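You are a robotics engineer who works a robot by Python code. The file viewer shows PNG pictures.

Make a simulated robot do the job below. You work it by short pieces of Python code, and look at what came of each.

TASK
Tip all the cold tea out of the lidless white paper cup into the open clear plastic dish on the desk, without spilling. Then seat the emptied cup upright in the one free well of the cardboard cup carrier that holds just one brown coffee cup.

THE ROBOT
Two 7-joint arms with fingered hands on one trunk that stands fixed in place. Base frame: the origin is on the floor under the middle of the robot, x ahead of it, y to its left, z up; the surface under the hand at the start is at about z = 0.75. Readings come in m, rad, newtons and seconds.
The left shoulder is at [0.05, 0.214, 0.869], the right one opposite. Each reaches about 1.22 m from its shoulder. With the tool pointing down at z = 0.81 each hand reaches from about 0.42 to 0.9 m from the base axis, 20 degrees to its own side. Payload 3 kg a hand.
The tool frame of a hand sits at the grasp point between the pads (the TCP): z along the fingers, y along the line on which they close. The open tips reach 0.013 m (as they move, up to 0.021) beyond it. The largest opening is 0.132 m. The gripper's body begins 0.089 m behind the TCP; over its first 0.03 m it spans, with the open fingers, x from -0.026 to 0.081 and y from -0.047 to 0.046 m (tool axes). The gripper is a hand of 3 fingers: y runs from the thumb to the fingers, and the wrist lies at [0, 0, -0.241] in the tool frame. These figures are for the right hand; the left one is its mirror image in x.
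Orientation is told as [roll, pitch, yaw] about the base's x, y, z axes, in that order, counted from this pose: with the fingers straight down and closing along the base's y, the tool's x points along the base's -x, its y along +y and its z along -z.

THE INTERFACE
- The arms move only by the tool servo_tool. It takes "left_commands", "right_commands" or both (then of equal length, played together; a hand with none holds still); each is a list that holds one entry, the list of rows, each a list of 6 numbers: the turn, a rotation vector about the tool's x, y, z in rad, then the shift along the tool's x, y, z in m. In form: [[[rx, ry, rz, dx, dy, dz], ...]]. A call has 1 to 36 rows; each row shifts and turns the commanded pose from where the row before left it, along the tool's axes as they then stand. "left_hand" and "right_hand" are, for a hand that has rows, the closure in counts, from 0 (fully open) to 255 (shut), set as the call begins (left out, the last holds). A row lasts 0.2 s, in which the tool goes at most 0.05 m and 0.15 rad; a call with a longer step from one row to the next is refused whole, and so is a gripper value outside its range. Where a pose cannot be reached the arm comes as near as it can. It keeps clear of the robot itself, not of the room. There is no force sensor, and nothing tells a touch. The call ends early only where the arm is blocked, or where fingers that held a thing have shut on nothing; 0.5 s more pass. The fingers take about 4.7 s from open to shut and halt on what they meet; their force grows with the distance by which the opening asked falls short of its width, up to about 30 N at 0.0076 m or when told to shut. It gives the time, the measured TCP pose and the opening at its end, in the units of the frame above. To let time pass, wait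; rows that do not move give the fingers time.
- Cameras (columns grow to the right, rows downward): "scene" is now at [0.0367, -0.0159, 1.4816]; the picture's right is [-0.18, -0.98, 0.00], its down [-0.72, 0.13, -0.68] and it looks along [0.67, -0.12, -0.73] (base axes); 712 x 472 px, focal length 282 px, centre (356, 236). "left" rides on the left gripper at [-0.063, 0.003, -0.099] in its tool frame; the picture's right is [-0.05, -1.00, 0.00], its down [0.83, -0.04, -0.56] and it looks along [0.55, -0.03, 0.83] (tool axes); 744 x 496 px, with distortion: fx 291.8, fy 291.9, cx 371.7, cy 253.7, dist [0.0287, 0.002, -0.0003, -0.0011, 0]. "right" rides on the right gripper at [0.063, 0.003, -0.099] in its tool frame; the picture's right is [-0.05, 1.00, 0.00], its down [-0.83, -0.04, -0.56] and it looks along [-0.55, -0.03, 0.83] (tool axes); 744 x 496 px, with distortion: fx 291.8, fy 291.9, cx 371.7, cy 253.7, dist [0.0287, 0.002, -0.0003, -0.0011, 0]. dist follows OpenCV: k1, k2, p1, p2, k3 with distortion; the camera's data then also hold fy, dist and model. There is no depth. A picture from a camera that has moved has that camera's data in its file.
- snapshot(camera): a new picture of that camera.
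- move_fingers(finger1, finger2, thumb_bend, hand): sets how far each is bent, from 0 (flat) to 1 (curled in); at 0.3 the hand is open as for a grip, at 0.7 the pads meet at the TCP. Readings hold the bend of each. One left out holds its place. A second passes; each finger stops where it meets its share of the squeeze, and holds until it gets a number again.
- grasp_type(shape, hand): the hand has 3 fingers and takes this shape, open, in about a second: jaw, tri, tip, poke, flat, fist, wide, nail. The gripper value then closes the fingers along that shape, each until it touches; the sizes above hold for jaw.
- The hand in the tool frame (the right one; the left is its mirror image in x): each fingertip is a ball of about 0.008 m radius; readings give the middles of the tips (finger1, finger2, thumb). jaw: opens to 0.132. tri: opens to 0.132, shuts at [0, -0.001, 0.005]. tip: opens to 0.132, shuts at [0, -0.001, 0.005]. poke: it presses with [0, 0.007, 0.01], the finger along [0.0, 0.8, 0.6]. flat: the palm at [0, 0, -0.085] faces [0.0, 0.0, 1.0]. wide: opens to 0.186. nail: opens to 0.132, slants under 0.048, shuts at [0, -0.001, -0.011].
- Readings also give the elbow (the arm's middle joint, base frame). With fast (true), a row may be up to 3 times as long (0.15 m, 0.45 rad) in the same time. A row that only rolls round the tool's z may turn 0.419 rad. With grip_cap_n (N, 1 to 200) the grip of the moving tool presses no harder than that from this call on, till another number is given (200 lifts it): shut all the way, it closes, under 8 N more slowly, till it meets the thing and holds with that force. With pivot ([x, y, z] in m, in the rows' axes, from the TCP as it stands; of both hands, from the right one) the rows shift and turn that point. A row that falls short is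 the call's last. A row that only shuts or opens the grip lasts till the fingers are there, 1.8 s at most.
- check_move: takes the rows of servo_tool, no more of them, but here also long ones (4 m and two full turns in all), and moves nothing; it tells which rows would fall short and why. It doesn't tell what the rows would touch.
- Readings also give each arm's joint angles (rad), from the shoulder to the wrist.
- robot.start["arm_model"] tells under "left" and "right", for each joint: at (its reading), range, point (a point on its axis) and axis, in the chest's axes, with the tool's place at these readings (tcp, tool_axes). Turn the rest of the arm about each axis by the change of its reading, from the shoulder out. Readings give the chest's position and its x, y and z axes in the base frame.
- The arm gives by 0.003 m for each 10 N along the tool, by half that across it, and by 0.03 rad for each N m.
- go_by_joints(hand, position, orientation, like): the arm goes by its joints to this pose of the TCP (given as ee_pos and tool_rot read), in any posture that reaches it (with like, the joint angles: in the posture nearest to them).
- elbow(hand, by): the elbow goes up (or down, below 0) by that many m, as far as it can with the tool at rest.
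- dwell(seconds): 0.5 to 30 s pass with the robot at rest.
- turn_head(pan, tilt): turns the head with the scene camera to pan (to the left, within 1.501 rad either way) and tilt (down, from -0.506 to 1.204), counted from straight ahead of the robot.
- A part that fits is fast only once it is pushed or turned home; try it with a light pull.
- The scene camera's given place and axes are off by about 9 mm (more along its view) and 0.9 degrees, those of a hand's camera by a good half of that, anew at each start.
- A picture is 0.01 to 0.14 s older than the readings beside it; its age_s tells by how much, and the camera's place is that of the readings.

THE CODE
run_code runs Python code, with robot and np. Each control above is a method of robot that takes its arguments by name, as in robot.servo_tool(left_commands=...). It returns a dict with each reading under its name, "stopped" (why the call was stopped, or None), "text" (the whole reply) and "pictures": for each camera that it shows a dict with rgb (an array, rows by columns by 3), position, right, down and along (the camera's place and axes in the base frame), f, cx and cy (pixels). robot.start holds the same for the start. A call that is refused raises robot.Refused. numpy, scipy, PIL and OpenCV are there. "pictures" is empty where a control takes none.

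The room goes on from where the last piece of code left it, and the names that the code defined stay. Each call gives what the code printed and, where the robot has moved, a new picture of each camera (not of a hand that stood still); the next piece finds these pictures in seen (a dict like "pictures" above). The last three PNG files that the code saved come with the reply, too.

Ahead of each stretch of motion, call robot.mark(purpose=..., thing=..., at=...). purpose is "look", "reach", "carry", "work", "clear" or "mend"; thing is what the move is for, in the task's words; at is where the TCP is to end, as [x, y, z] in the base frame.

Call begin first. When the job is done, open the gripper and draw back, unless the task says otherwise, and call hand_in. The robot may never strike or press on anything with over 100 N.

Request:
begin()

```text
The code runs in /workdir/runs/start0.
time_s: 0.0
left_ee_pos: [0.59, 0.2215, 1.0942]
left_tool_rot: [0.0, 0.0, 0.028]
left_finger_gap: 0.1319
left_shape: jaw
left_bend: [0.3, 0.3, 0.3]
left_fingertips: [[-0.0123, 0.0742, 0.0049], [0.0116, 0.0737, 0.0043], [0.0001, -0.0749, 0.0042]]
left_joint angles: [-0.08, 0.126, 0.066, 0.295, -0.124, 0.527, 1.628]
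left_elbow: [0.3461, 0.2326, 1.4357]
right_ee_pos: [0.6053, -0.1741, 1.0782]
right_tool_rot: [-0.001, -0.001, 0.028]
right_finger_gap: 0.1315
right_shape: jaw
right_bend: [0.3, 0.3, 0.3]
right_fingertips: [[0.0123, 0.0741, 0.0048], [-0.0121, 0.0736, 0.0043], [0.001, -0.0747, 0.0041]]
right_joint angles: [-0.021, 0.143, -0.035, 0.29, 0.065, 0.518, -1.55]
right_elbow: [0.3638, -0.1854, 1.4259]
chest position: [-0.0004, -0.0009, 0.9533]
chest axes: [[1.0, 0.0, 0.0], [0.0, 1.0, 0.0], [0.0, 0.0, 1.0]]
head pan, tilt: [-0.182, 0.824]
at 0 s; pictures: scene, right, left
```

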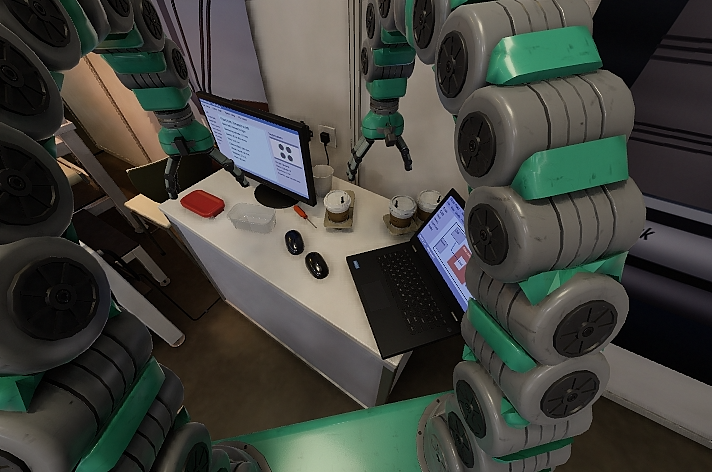

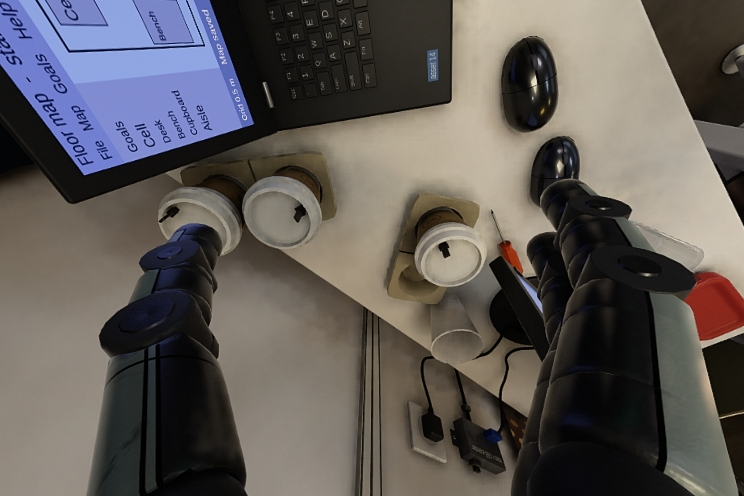

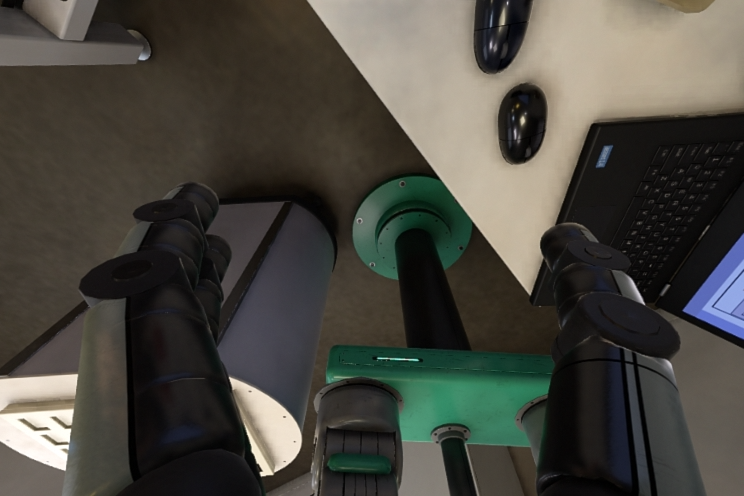

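```python
from PIL import Image
import cv2, pickle
S=robot.start
print(S.keys())
for k,p in S['pictures'].items():
    print(k,{a:(b if a!='rgb' else b.shape) for a,b in p.items()})
print(S['arm_model'])
def crop(p,box,s,name):
    im=Image.fromarray(p['rgb']).crop(box)
    im=im.resize((im.width*s,im.height*s),Image.BICUBIC); im.save(name)
P0=S['pictures']
crop(P0['scene'],(170,110,470,300),5,'a.png')
crop(P0['right'],(350,160,570,380),5,'b.png')
```

```text
dict_keys(['stopped', 'text', 'time_s', 'left_ee_pos', 'left_tool_rot', 'left_finger_gap', 'left_shape', 'left_bend', 'left_fingertips', 'left_joint angles', 'left_elbow', 'right_ee_pos', 'right_tool_rot', 'right_finger_gap', 'right_shape', 'right_bend', 'right_fingertips', 'right_joint angles', 'right_elbow', 'chest position', 'chest axes', 'head pan, tilt', 'pictures', 'arm_model'])
scene {'position': array([ 0.0367, -0.0159,  1.4816]), 'right': array([-0.1798, -0.9837,  0.    ]), 'down': array([-0.722 ,  0.132 , -0.6792]), 'along': array([ 0.6681, -0.1221, -0.734 ]), 'f': 282.0, 'cx': 356.0, 'cy': 236.0, 'age_s': 0.038, 'rgb': (472, 712, 3)}
right {'position': array([ 0.5432, -0.1727,  1.179 ]), 'right': array([ 2.210e-02,  9.997e-01, -2.000e-04]), 'down': array([ 0.8309, -0.0183,  0.5561]), 'along': array([ 0.556 , -0.0125, -0.8312]), 'f': 291.8, 'cx': 371.7, 'cy': 253.7, 'fy': 291.9, 'dist': array([ 0.0287,  0.002 , -0.0003, -0.0011,  0.    ]), 'model': 'radial', 'age_s': 0.025, 'rgb': (496, 744, 3)}
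left {'position': array([0.6506, 0.2274, 1.1942]), 'right': array([ 7.900e-02, -9.969e-01,  2.000e-04]), 'down': array([-0.8288, -0.0656,  0.5557]), 'along': array([-0.5539, -0.0441, -0.8313]), 'f': 291.8, 'cx': 371.7, 'cy': 253.7, 'fy': 291.9, 'dist': array([ 0.0287,  0.002 , -0.0003, -0.0011,  0.    ]), 'model': 'radial', 'age_s': 0.019, 'rgb': (496, 744, 3)}
{'left': {'at': [-0.08029, 0.12531, 0.0665, 0.29496, -0.12357, 0.52761, 1.62909], 'range': [[-2.46091, 2.46091], [-0.41888, 0.64577], [-0.62832, 0.62832], [-0.29671, 0.64577], [-2.86234, 2.86234], [-0.68068, 0.68068], [-3.00197, 3.00197]], 'point': [[0.05, 0.2137, -0.085], [0.0782, 0.2115, 0.1486], [0.134, 0.212, 0.2893], [0.3446, 0.2296, 0.4832], [0.4204, 0.2273, 0.4841], [0.5898, 0.2223, 0.3821], [0.5898, 0.2223, 0.3221]], 'axis': [[0.0, 0.0, 1.0], [0.2405, 2.9903, 0.0], [-1.8542, 0.1491, 0.7345], [0.1237, 3.9676, -0.4931], [-0.9995, 0.0297, -0.0119], [0.089, 2.9987, 0.0001], [-0.0002, 0.0, 1.0]], 'slides': [False, False, False, False, False, False, False], 'tcp': [0.5898, 0.2223, 0.1407], 'tool_axes': [[-0.9996, -0.0286, -0.0002], [-0.0286, 0.9996, 0.0], [0.0002, 0.0, -1.0]]}, 'right': {'at': [-0.02112, 0.14224, -0.03508, 0.28972, 0.06388, 0.51836, -1.5502], 'range': [[-2.46091, 2.46091], [-0.41888, 0.64577], [-0.62832, 0.62832], [-0.29671, 0.64577], [-2.86234, 2.86234], [-0.68068, 0.68068], [-3.00197, 3.00197]], 'point': [[0.05, -0.2138, -0.085], [0.082, -0.2131, 0.1477], [0.1447, -0.2091, 0.2856], [0.362, -0.1862, 0.4722], [0.4377, -0.1825, 0.471], [0.6057, -0.1742, 0.3656], [0.6057, -0.1742, 0.3056]], 'axis': [[0.0, 0.0, -1.0], [-0.0634, 2.9993, 0.0], [1.8201, 0.0385, -0.8281], [-0.2005, 3.9868, -0.2554], [0.9987, 0.0492, -0.0156], [-0.1477, 2.9964, 0.0], [0.0003, 0.0, -1.0]], 'slides': [False, False, False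, False, False, False, False], 'tcp': [0.6057, -0.1742, 0.1243], 'tool_axes': [[-0.9996, -0.0287, -0.0003], [-0.0287, 0.9996, 0.0], [0.0003, 0.0, -1.0]]}}
at 0 s; pictures: a.png, b.png
```

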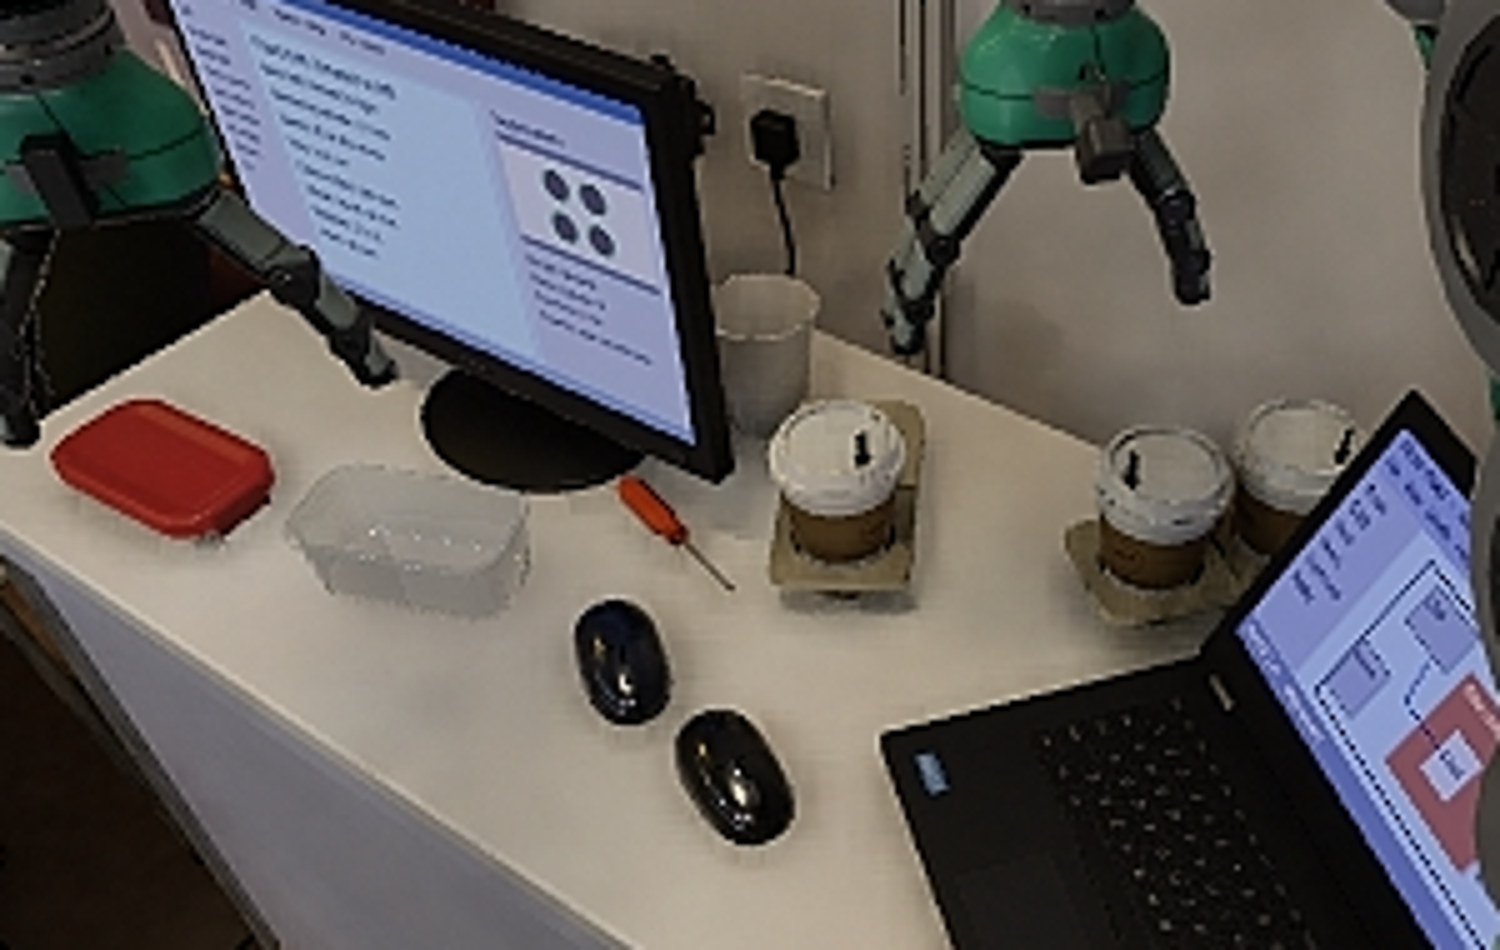

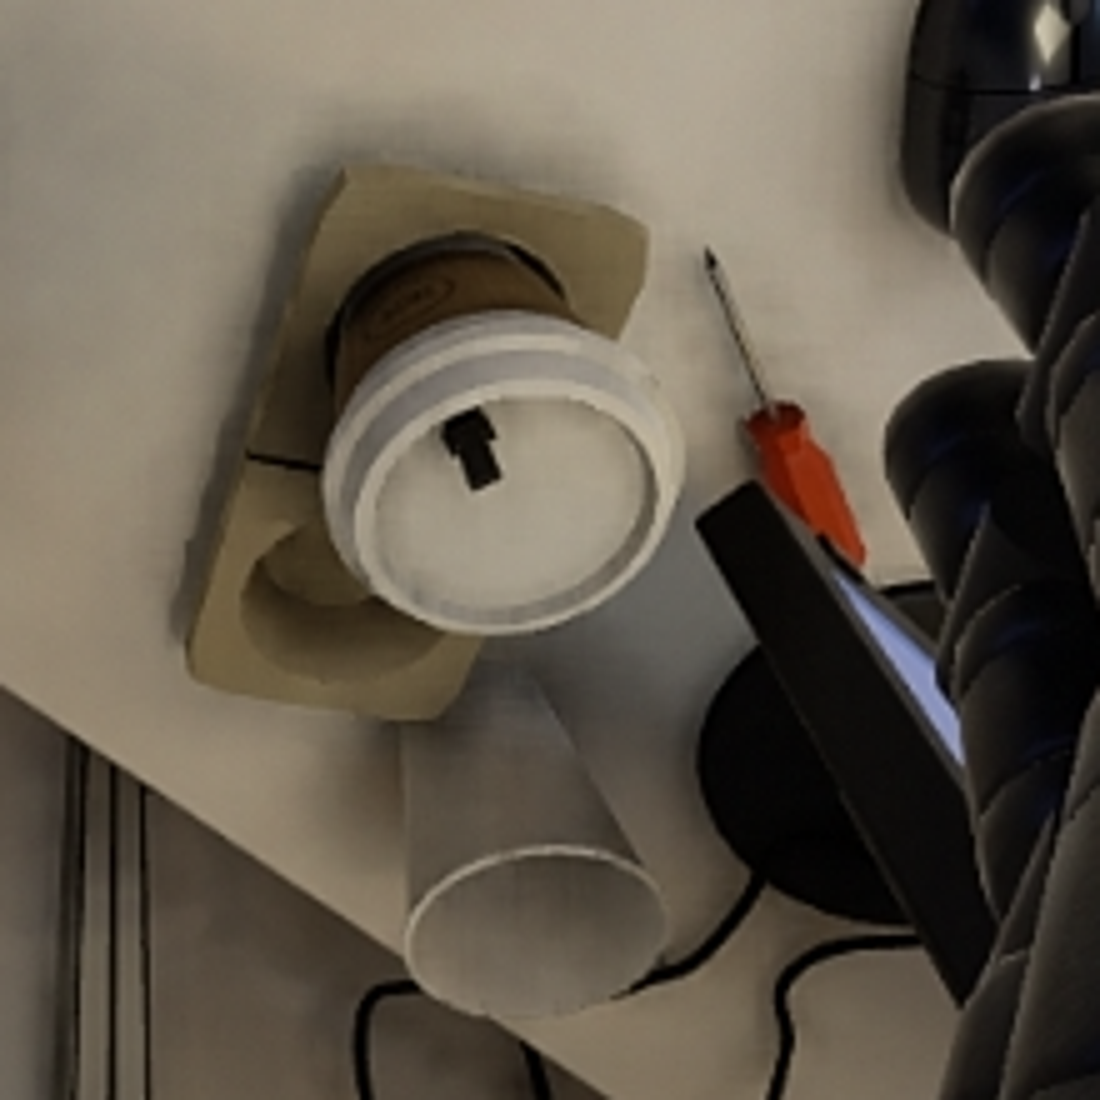

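```python
from scipy.spatial.transform import Rotation as Rot
from scipy.optimize import least_squares
np.set_printoptions(precision=4,suppress=True,linewidth=150)
def ray(p,u,v):
    if 'dist' in p:
        K=np.array([[p['f'],0,p['cx']],[0,p['fy'],p['cy']],[0,0,1]])
        x,y=cv2.undistortPoints(np.array([[[u,v]]],float),K,np.array(p['dist'],float))[0,0]
    else:
        x=(u-p['cx'])/p['f']; y=(v-p['cy'])/p['f']
    d=np.array(p['along'])+x*np.array(p['right'])+y*np.array(p['down'])
    return np.array(p['position'],float),d/np.linalg.norm(d)
def proj(p,X):
    X=np.atleast_2d(X)-np.array(p['position'])
    z=X@np.array(p['along']); x=X@np.array(p['right'])/z; y=X@np.array(p['down'])/z
    if 'dist' in p:
        k1,k2,p1,p2,k3=p['dist']; r2=x*x+y*y; f=1+k1*r2+k2*r2*r2+k3*r2**3
        x,y=x*f+2*p1*x*y+p2*(r2+2*x*x), y*f+p1*(r2+2*y*y)+2*p2*x*y
    return np.stack([p['cx']+p['f']*x,p['cy']+p.get('fy',p['f'])*y],1)
def onz(p,u,v,z):
    o,d=ray(p,u,v); return o+d*(z-o[2])/d[2]
def tri(*obs):
    A=np.zeros((3,3));b=np.zeros(3);rs=[]
    for p,u,v in obs:
        o,d=ray(p,u,v);M=np.eye(3)-np.outer(d,d);A+=M;b+=M@o;rs.append((o,M))
    X=np.linalg.solve(A,b)
    return X,[round(float(np.linalg.norm(M@(X-o))),4) for o,M in rs]
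sc,rc,lc=P0['scene'],P0['right'],P0['left']
a=lambda x,y:(sc,170+x/5-.4,110+y/5-.4)
b=lambda x,y:(rc,350+x/5-.4,160+y/5-.4)
print('screwdriver tip',tri(a(733,589),b(708,248)))
print('screwdriver neck',tri(a(682,540),b(775,412)))
print('cup rim ctr',tri(a(762,305),b(537,932)))
print('lid ctr',tri(a(838,443),b(508,508)))
print('lid plug',tri(a(862,450),b(474,450)))
print('carrier corner',tri(a(912,586),b(345,168)), tri(a(772,584),b(648,222)), tri(a(922,403),b(187,675)))
print('monitor corner',tri(a(718,480),b(755,482)))
print('laptop corner',tri(a(882,735),(rc,451,102),(lc,593,123)))
print('laptop sticker',tri(a(930,774),(rc,433,65),(lc,604,156)))
print('mouse',tri(a(735,775),(rc,529,83),(lc,522,123)))
crop(P0['scene'],(210,180,300,250),14,'a.png')
crop(P0['scene'],(290,140,380,240),12,'b.png')
crop(P0['right'],(380,180,744,496),4,'c.png')
```

```text
screwdriver tip (array([ 0.7295, -0.0037,  0.7907]), [0.0002, 0.0002])
screwdriver neck (array([0.7855, 0.028 , 0.7906]), [0.0002, 0.0002])
cup rim ctr (array([ 0.9086, -0.0515,  0.8918]), [0.003, 0.003])
lid ctr (array([ 0.7449, -0.0833,  0.8959]), [0.0004, 0.0004])
lid plug (array([ 0.7213, -0.0961,  0.9072]), [0.0001, 0.0001])
carrier corner (array([ 0.6898, -0.118 ,  0.8152]), [0.0041, 0.0041]) (array([ 0.7124, -0.0298,  0.8083]), [0.0004, 0.0004]) (array([ 0.8456, -0.1561,  0.8405]), [0.0003, 0.0003])
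monitor corner (array([ 0.7688, -0.0042,  0.8547]), [0.0011, 0.0011])
laptop corner (array([ 0.5966, -0.0784,  0.7693]), [0.0087, 0.0054, 0.0057])
laptop sticker (array([ 0.5571, -0.1055,  0.7774]), [0.0049, 0.0046, 0.0035])
mouse (array([0.5851, 0.0149, 0.7653]), [0.0065, 0.0097, 0.0076])
at 0 s; pictures: a.png, b.png, c.png
```

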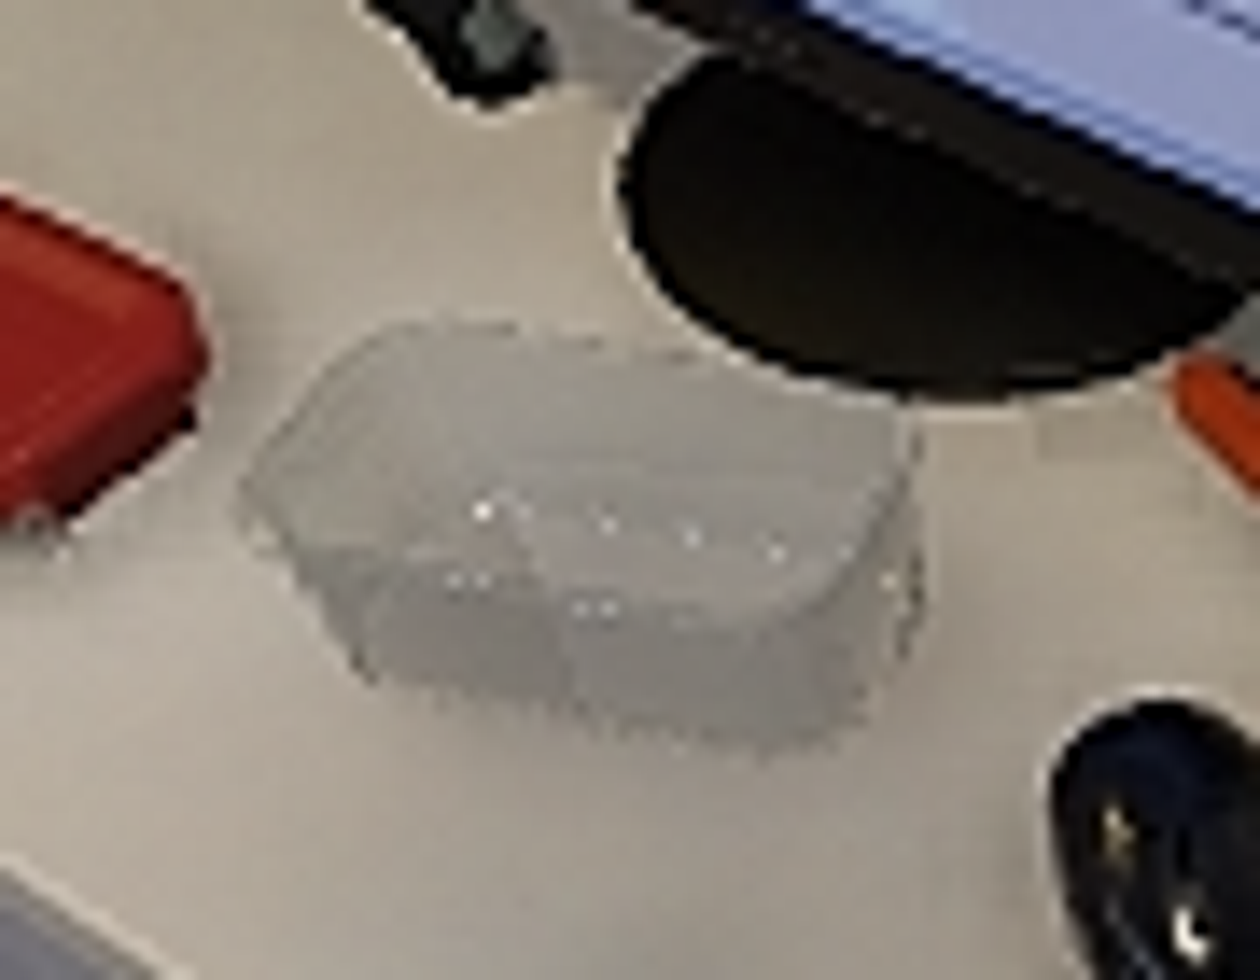

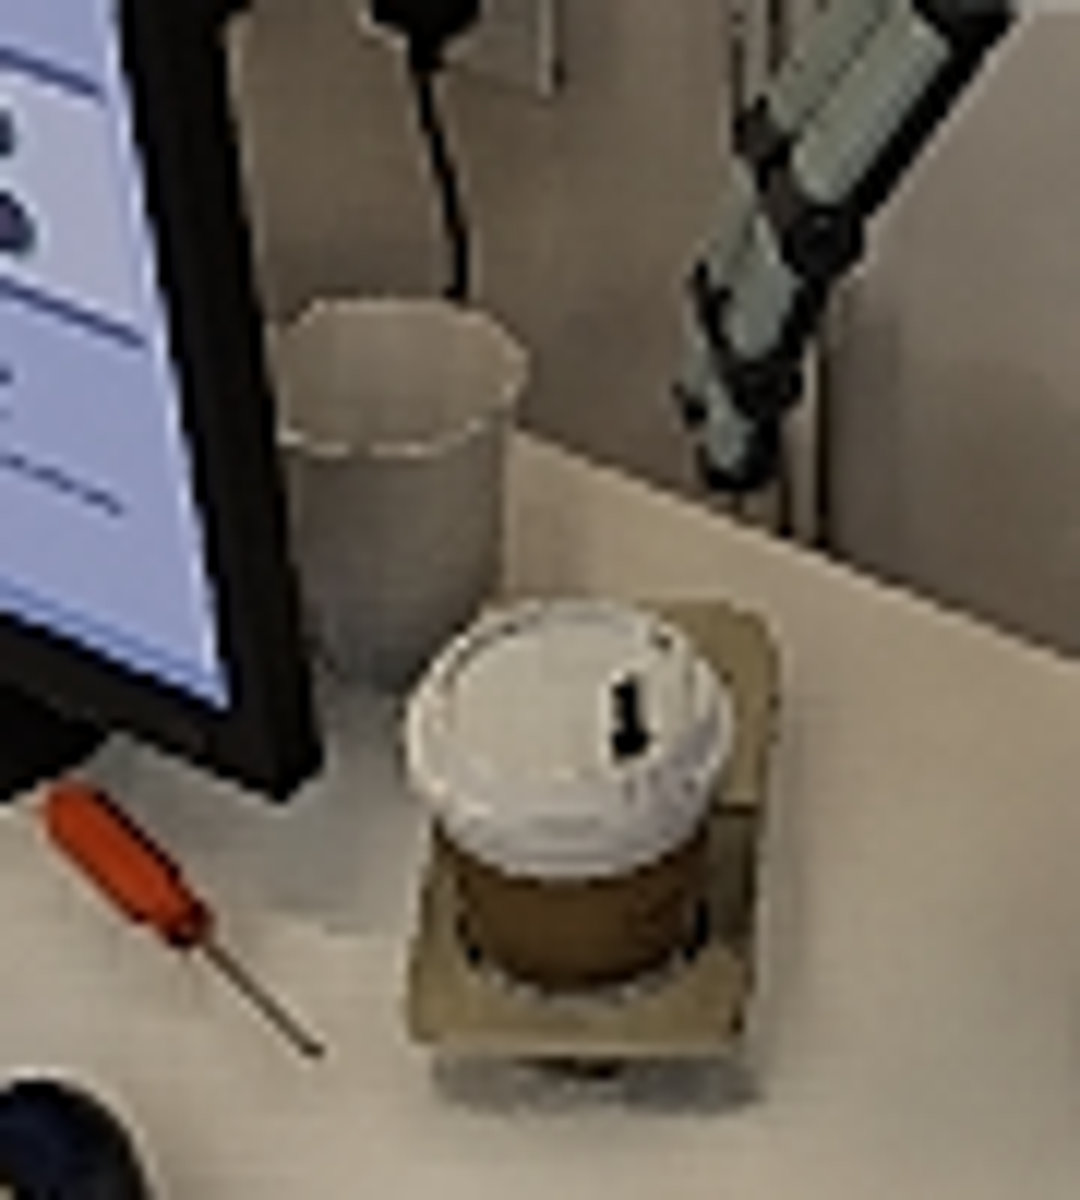

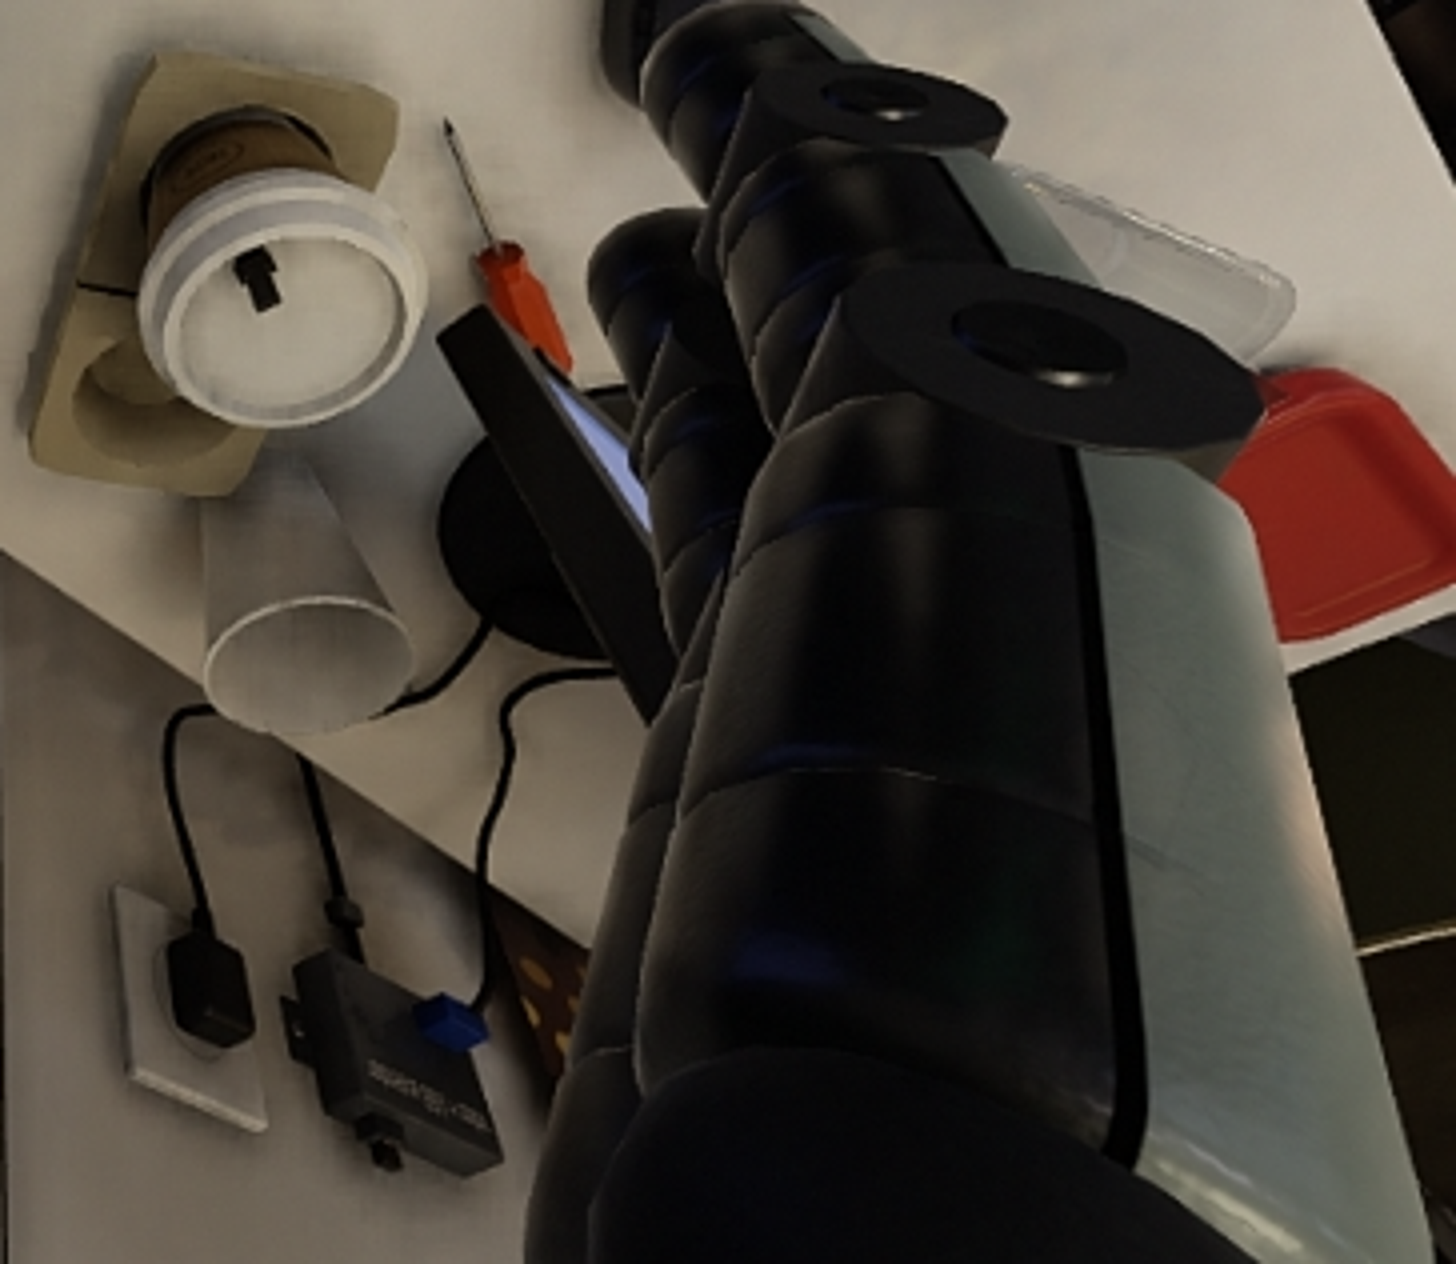

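```python
def avg(cam,n=6):
    ps=[robot.snapshot(camera=cam)['pictures'][cam] for i in range(n)]
    p=dict(ps[0]); p['rgb']=np.mean([q['rgb'].astype(float) for q in ps],0).round().astype(np.uint8); return p
sc=avg('scene');rc=avg('right');lc=avg('left')
print(sc['position'],rc['position'],lc['position'])
from PIL import ImageDraw
def gcrop(p,box,s,name,step=10,gamma=0.8,pts=None,lines=None):
    arr=(255*(p['rgb']/255.)**gamma).astype(np.uint8)
    im=Image.fromarray(arr).crop(box)
    im=im.resize((im.width*s,im.height*s),Image.BICUBIC); d=ImageDraw.Draw(im)
    T=lambda u,v:((u-box[0]+.5)*s,(v-box[1]+.5)*s)
    if step:
        for u in range((box[0]//step+1)*step,box[2],step):
            x=T(u,0)[0]; d.line([x,0,x,8],fill='yellow'); d.text((x+2,8),str(u),fill='yellow')
        for v in range((box[1]//step+1)*step,box[3],step):
            y=T(0,v)[1]; d.line([0,y,8,y],fill='yellow'); d.text((10,y-5),str(v),fill='yellow')
    if pts is not None:
        for u,v in proj(p,np.array(pts)):
            x,y=T(u,v); d.ellipse([x-2,y-2,x+2,y+2],fill='red')
    if lines is not None:
        for L in lines:
            d.line([T(u,v) for u,v in proj(p,np.array(L))],fill='lime',width=1)
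    im.save(name)
gcrop(sc,(330,180,480,370),7,'a.png')
gcrop(rc,(200,0,600,210),4,'b.png',20)
gcrop(lc,(460,0,744,350),4,'c.png',20)
```

```text
[ 0.0367 -0.0159  1.4816] [ 0.5432 -0.1727  1.179 ] [0.6506 0.2274 1.1942]
at 0 s; pictures: a.png, b.png, c.png
```

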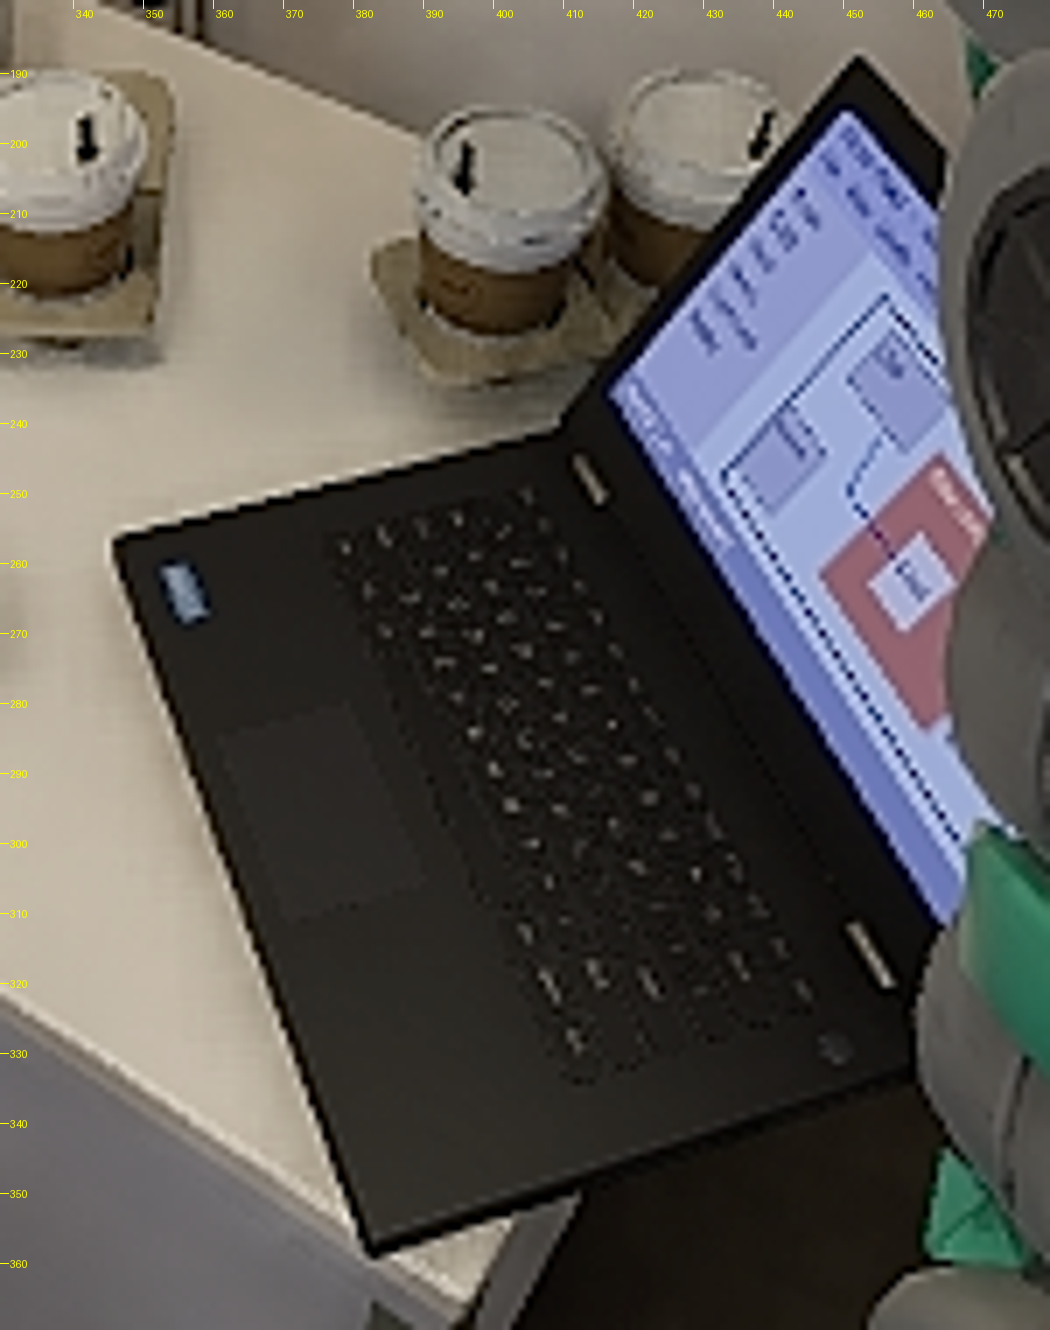

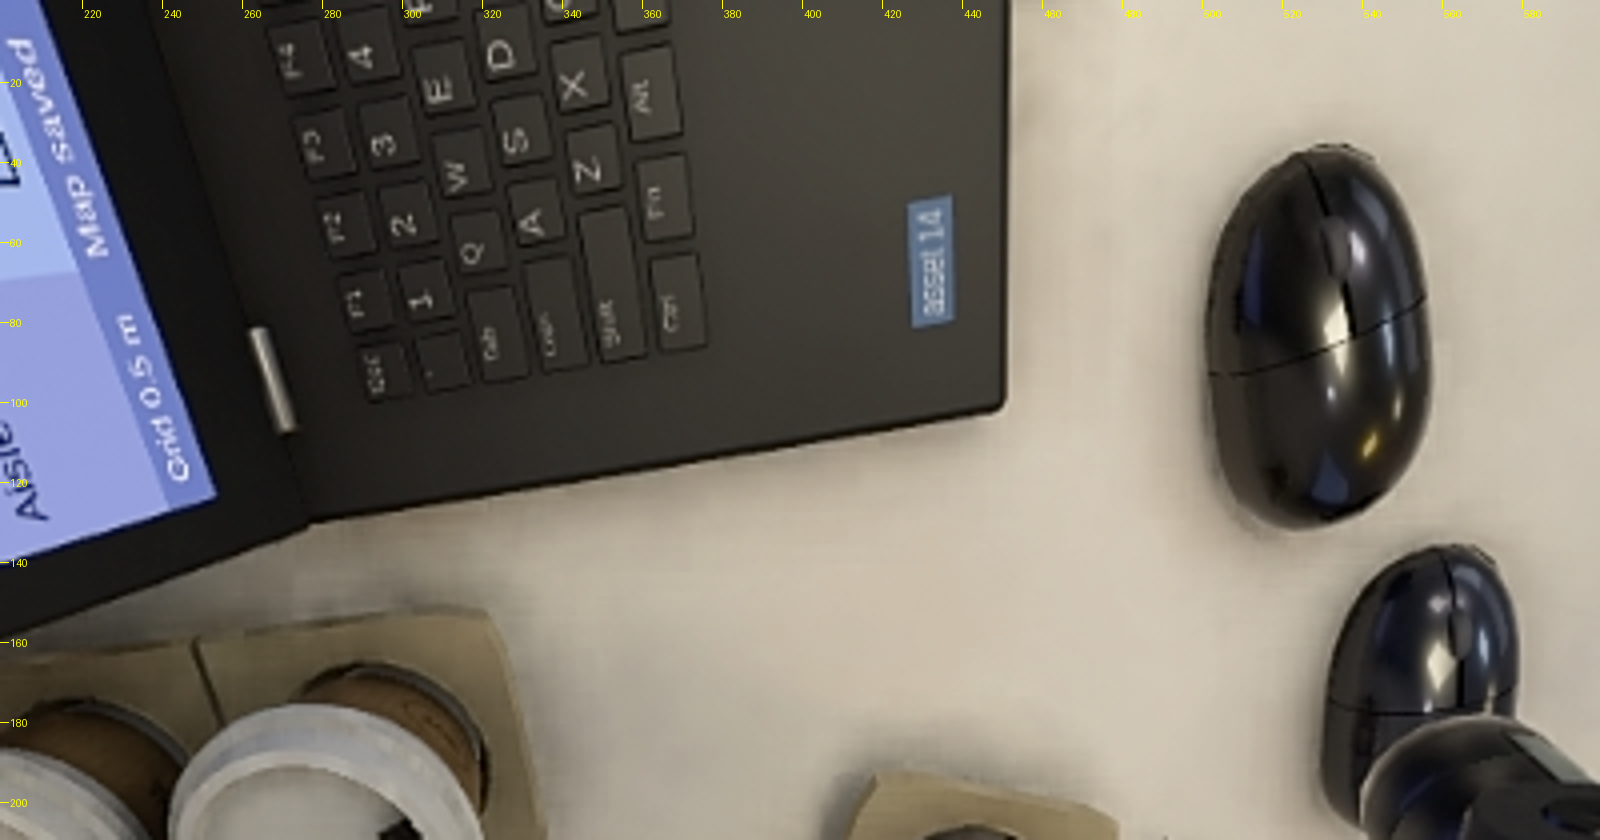

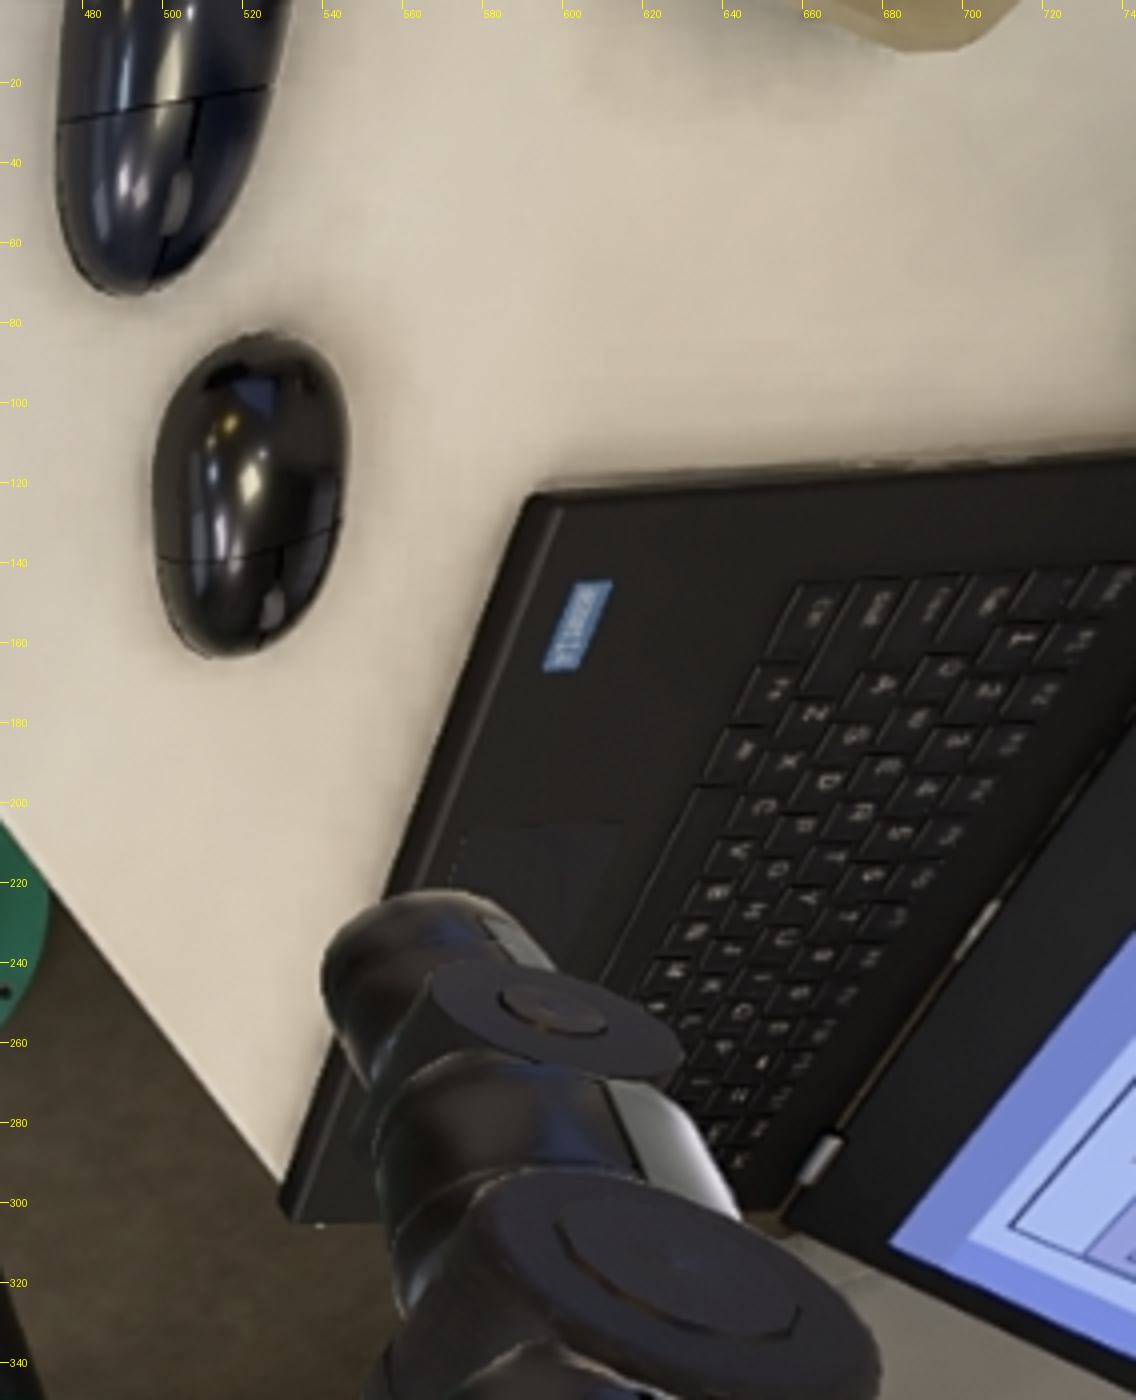

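```python
gcrop(sc,(150,80,290,220),9,'a.png')
gcrop(sc,(280,100,430,240),9,'b.png')
gcrop(rc,(30,130,350,280),5,'c.png',20)
```

```text
at 0 s; pictures: a.png, b.png, c.png
```

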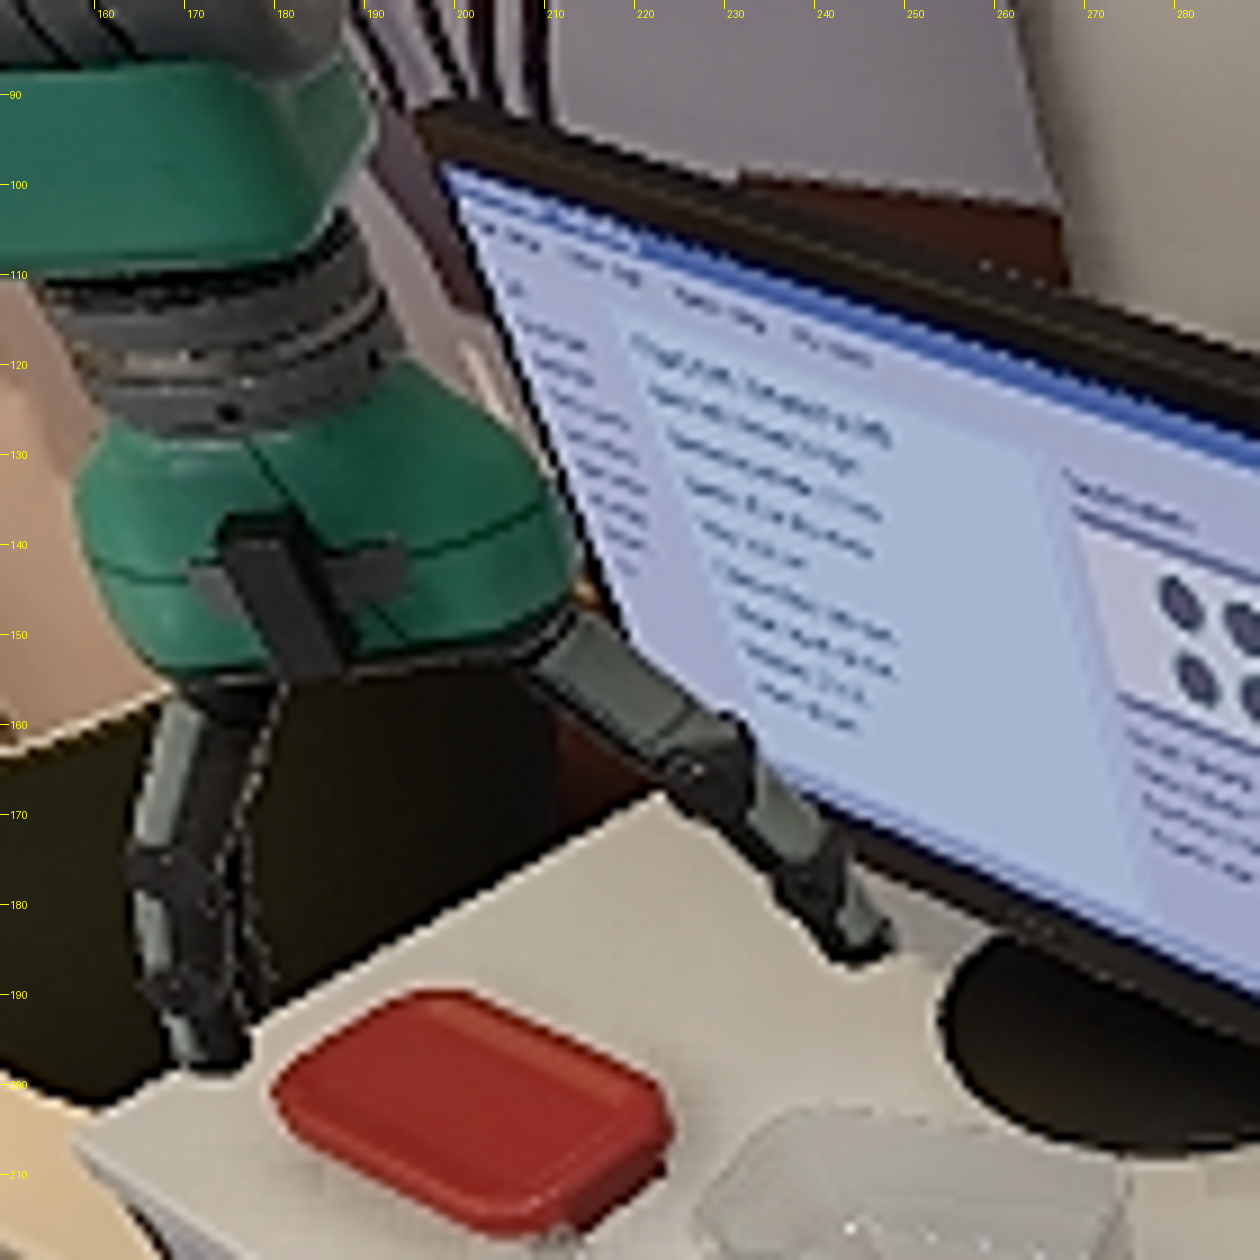

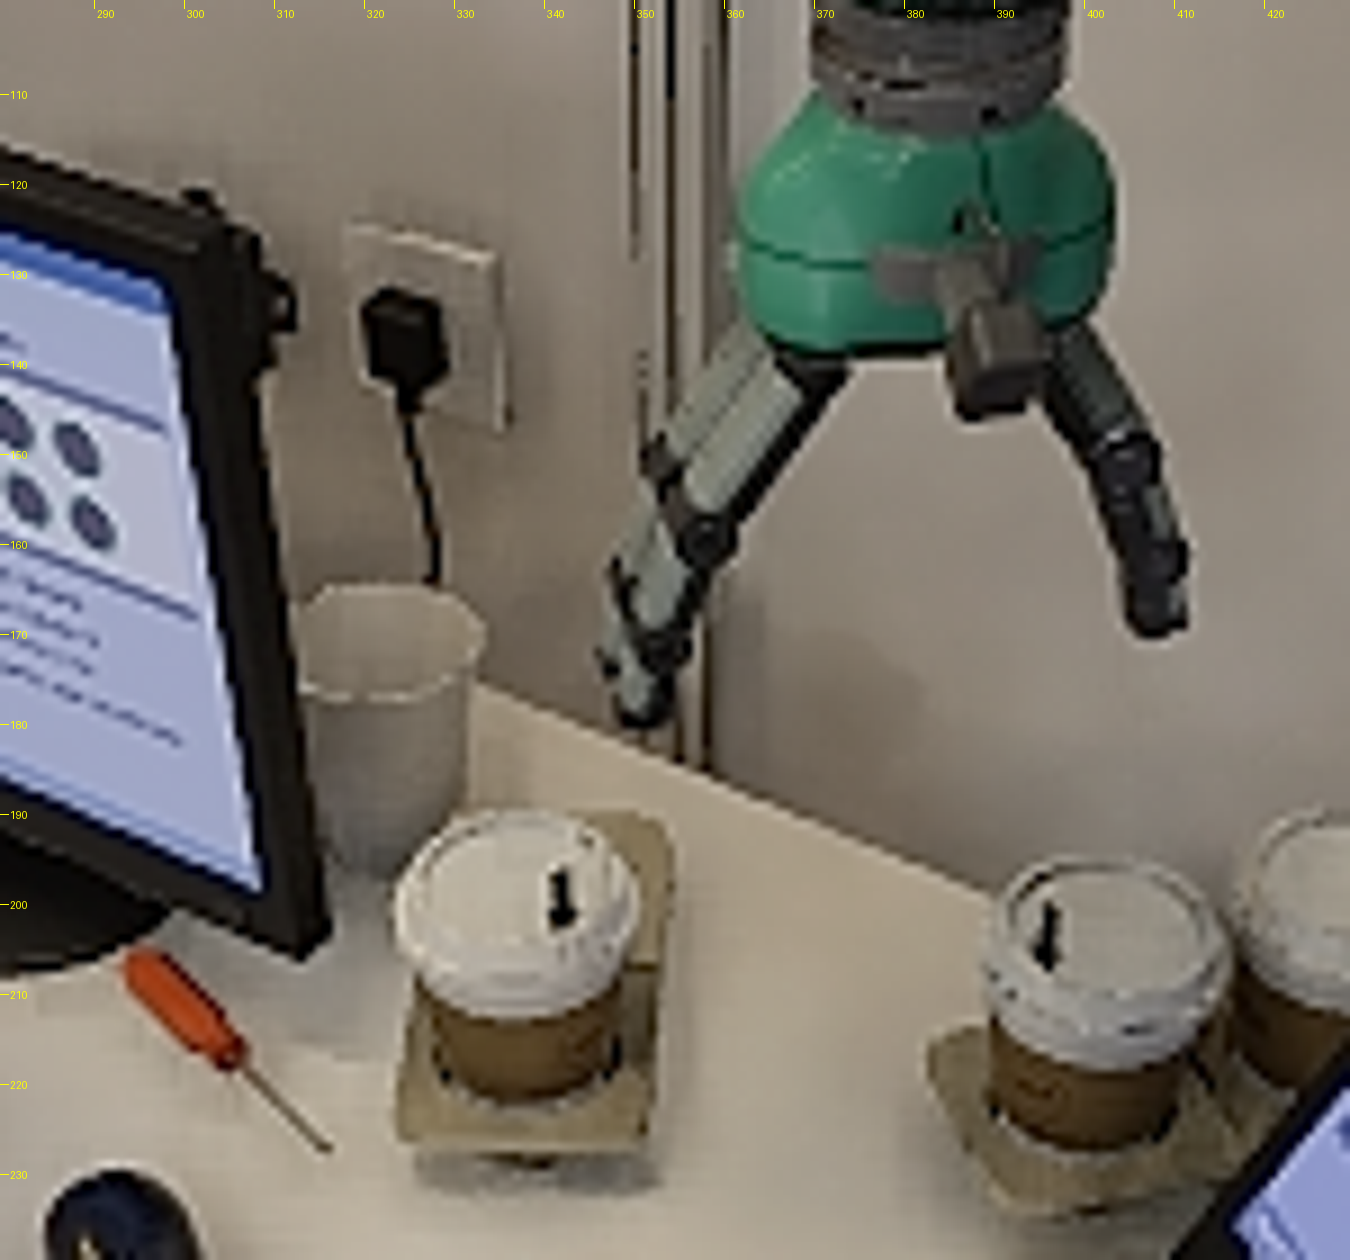

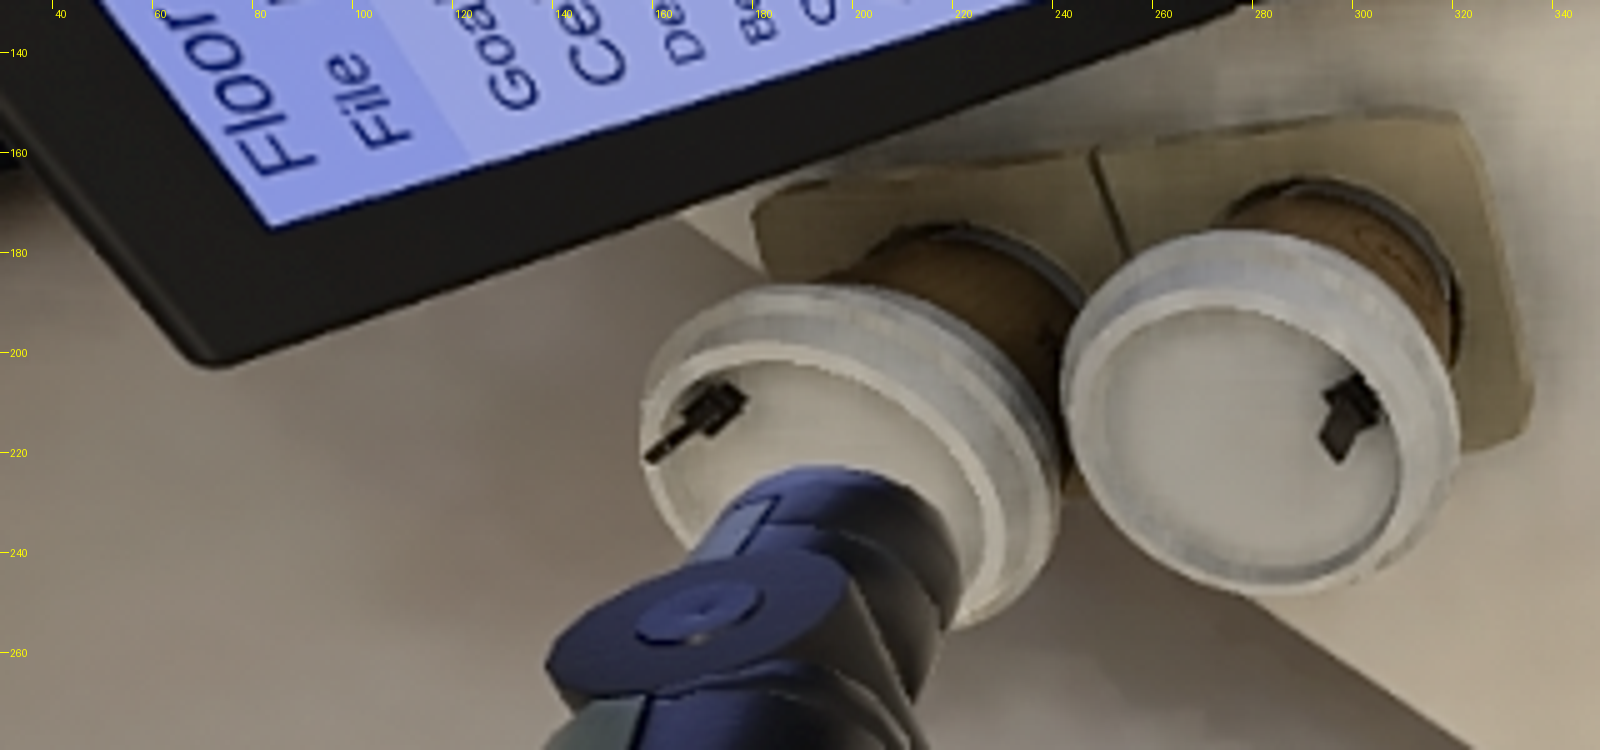

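```python
gcrop(rc,(350,290,560,496),6,'d.png',20)
gcrop(rc,(370,180,560,380),6,'e.png',20)
gcrop(rc,(600,190,744,350),7,'f.png',20)
```

```text
at 0 s; pictures: d.png, e.png, f.png
```

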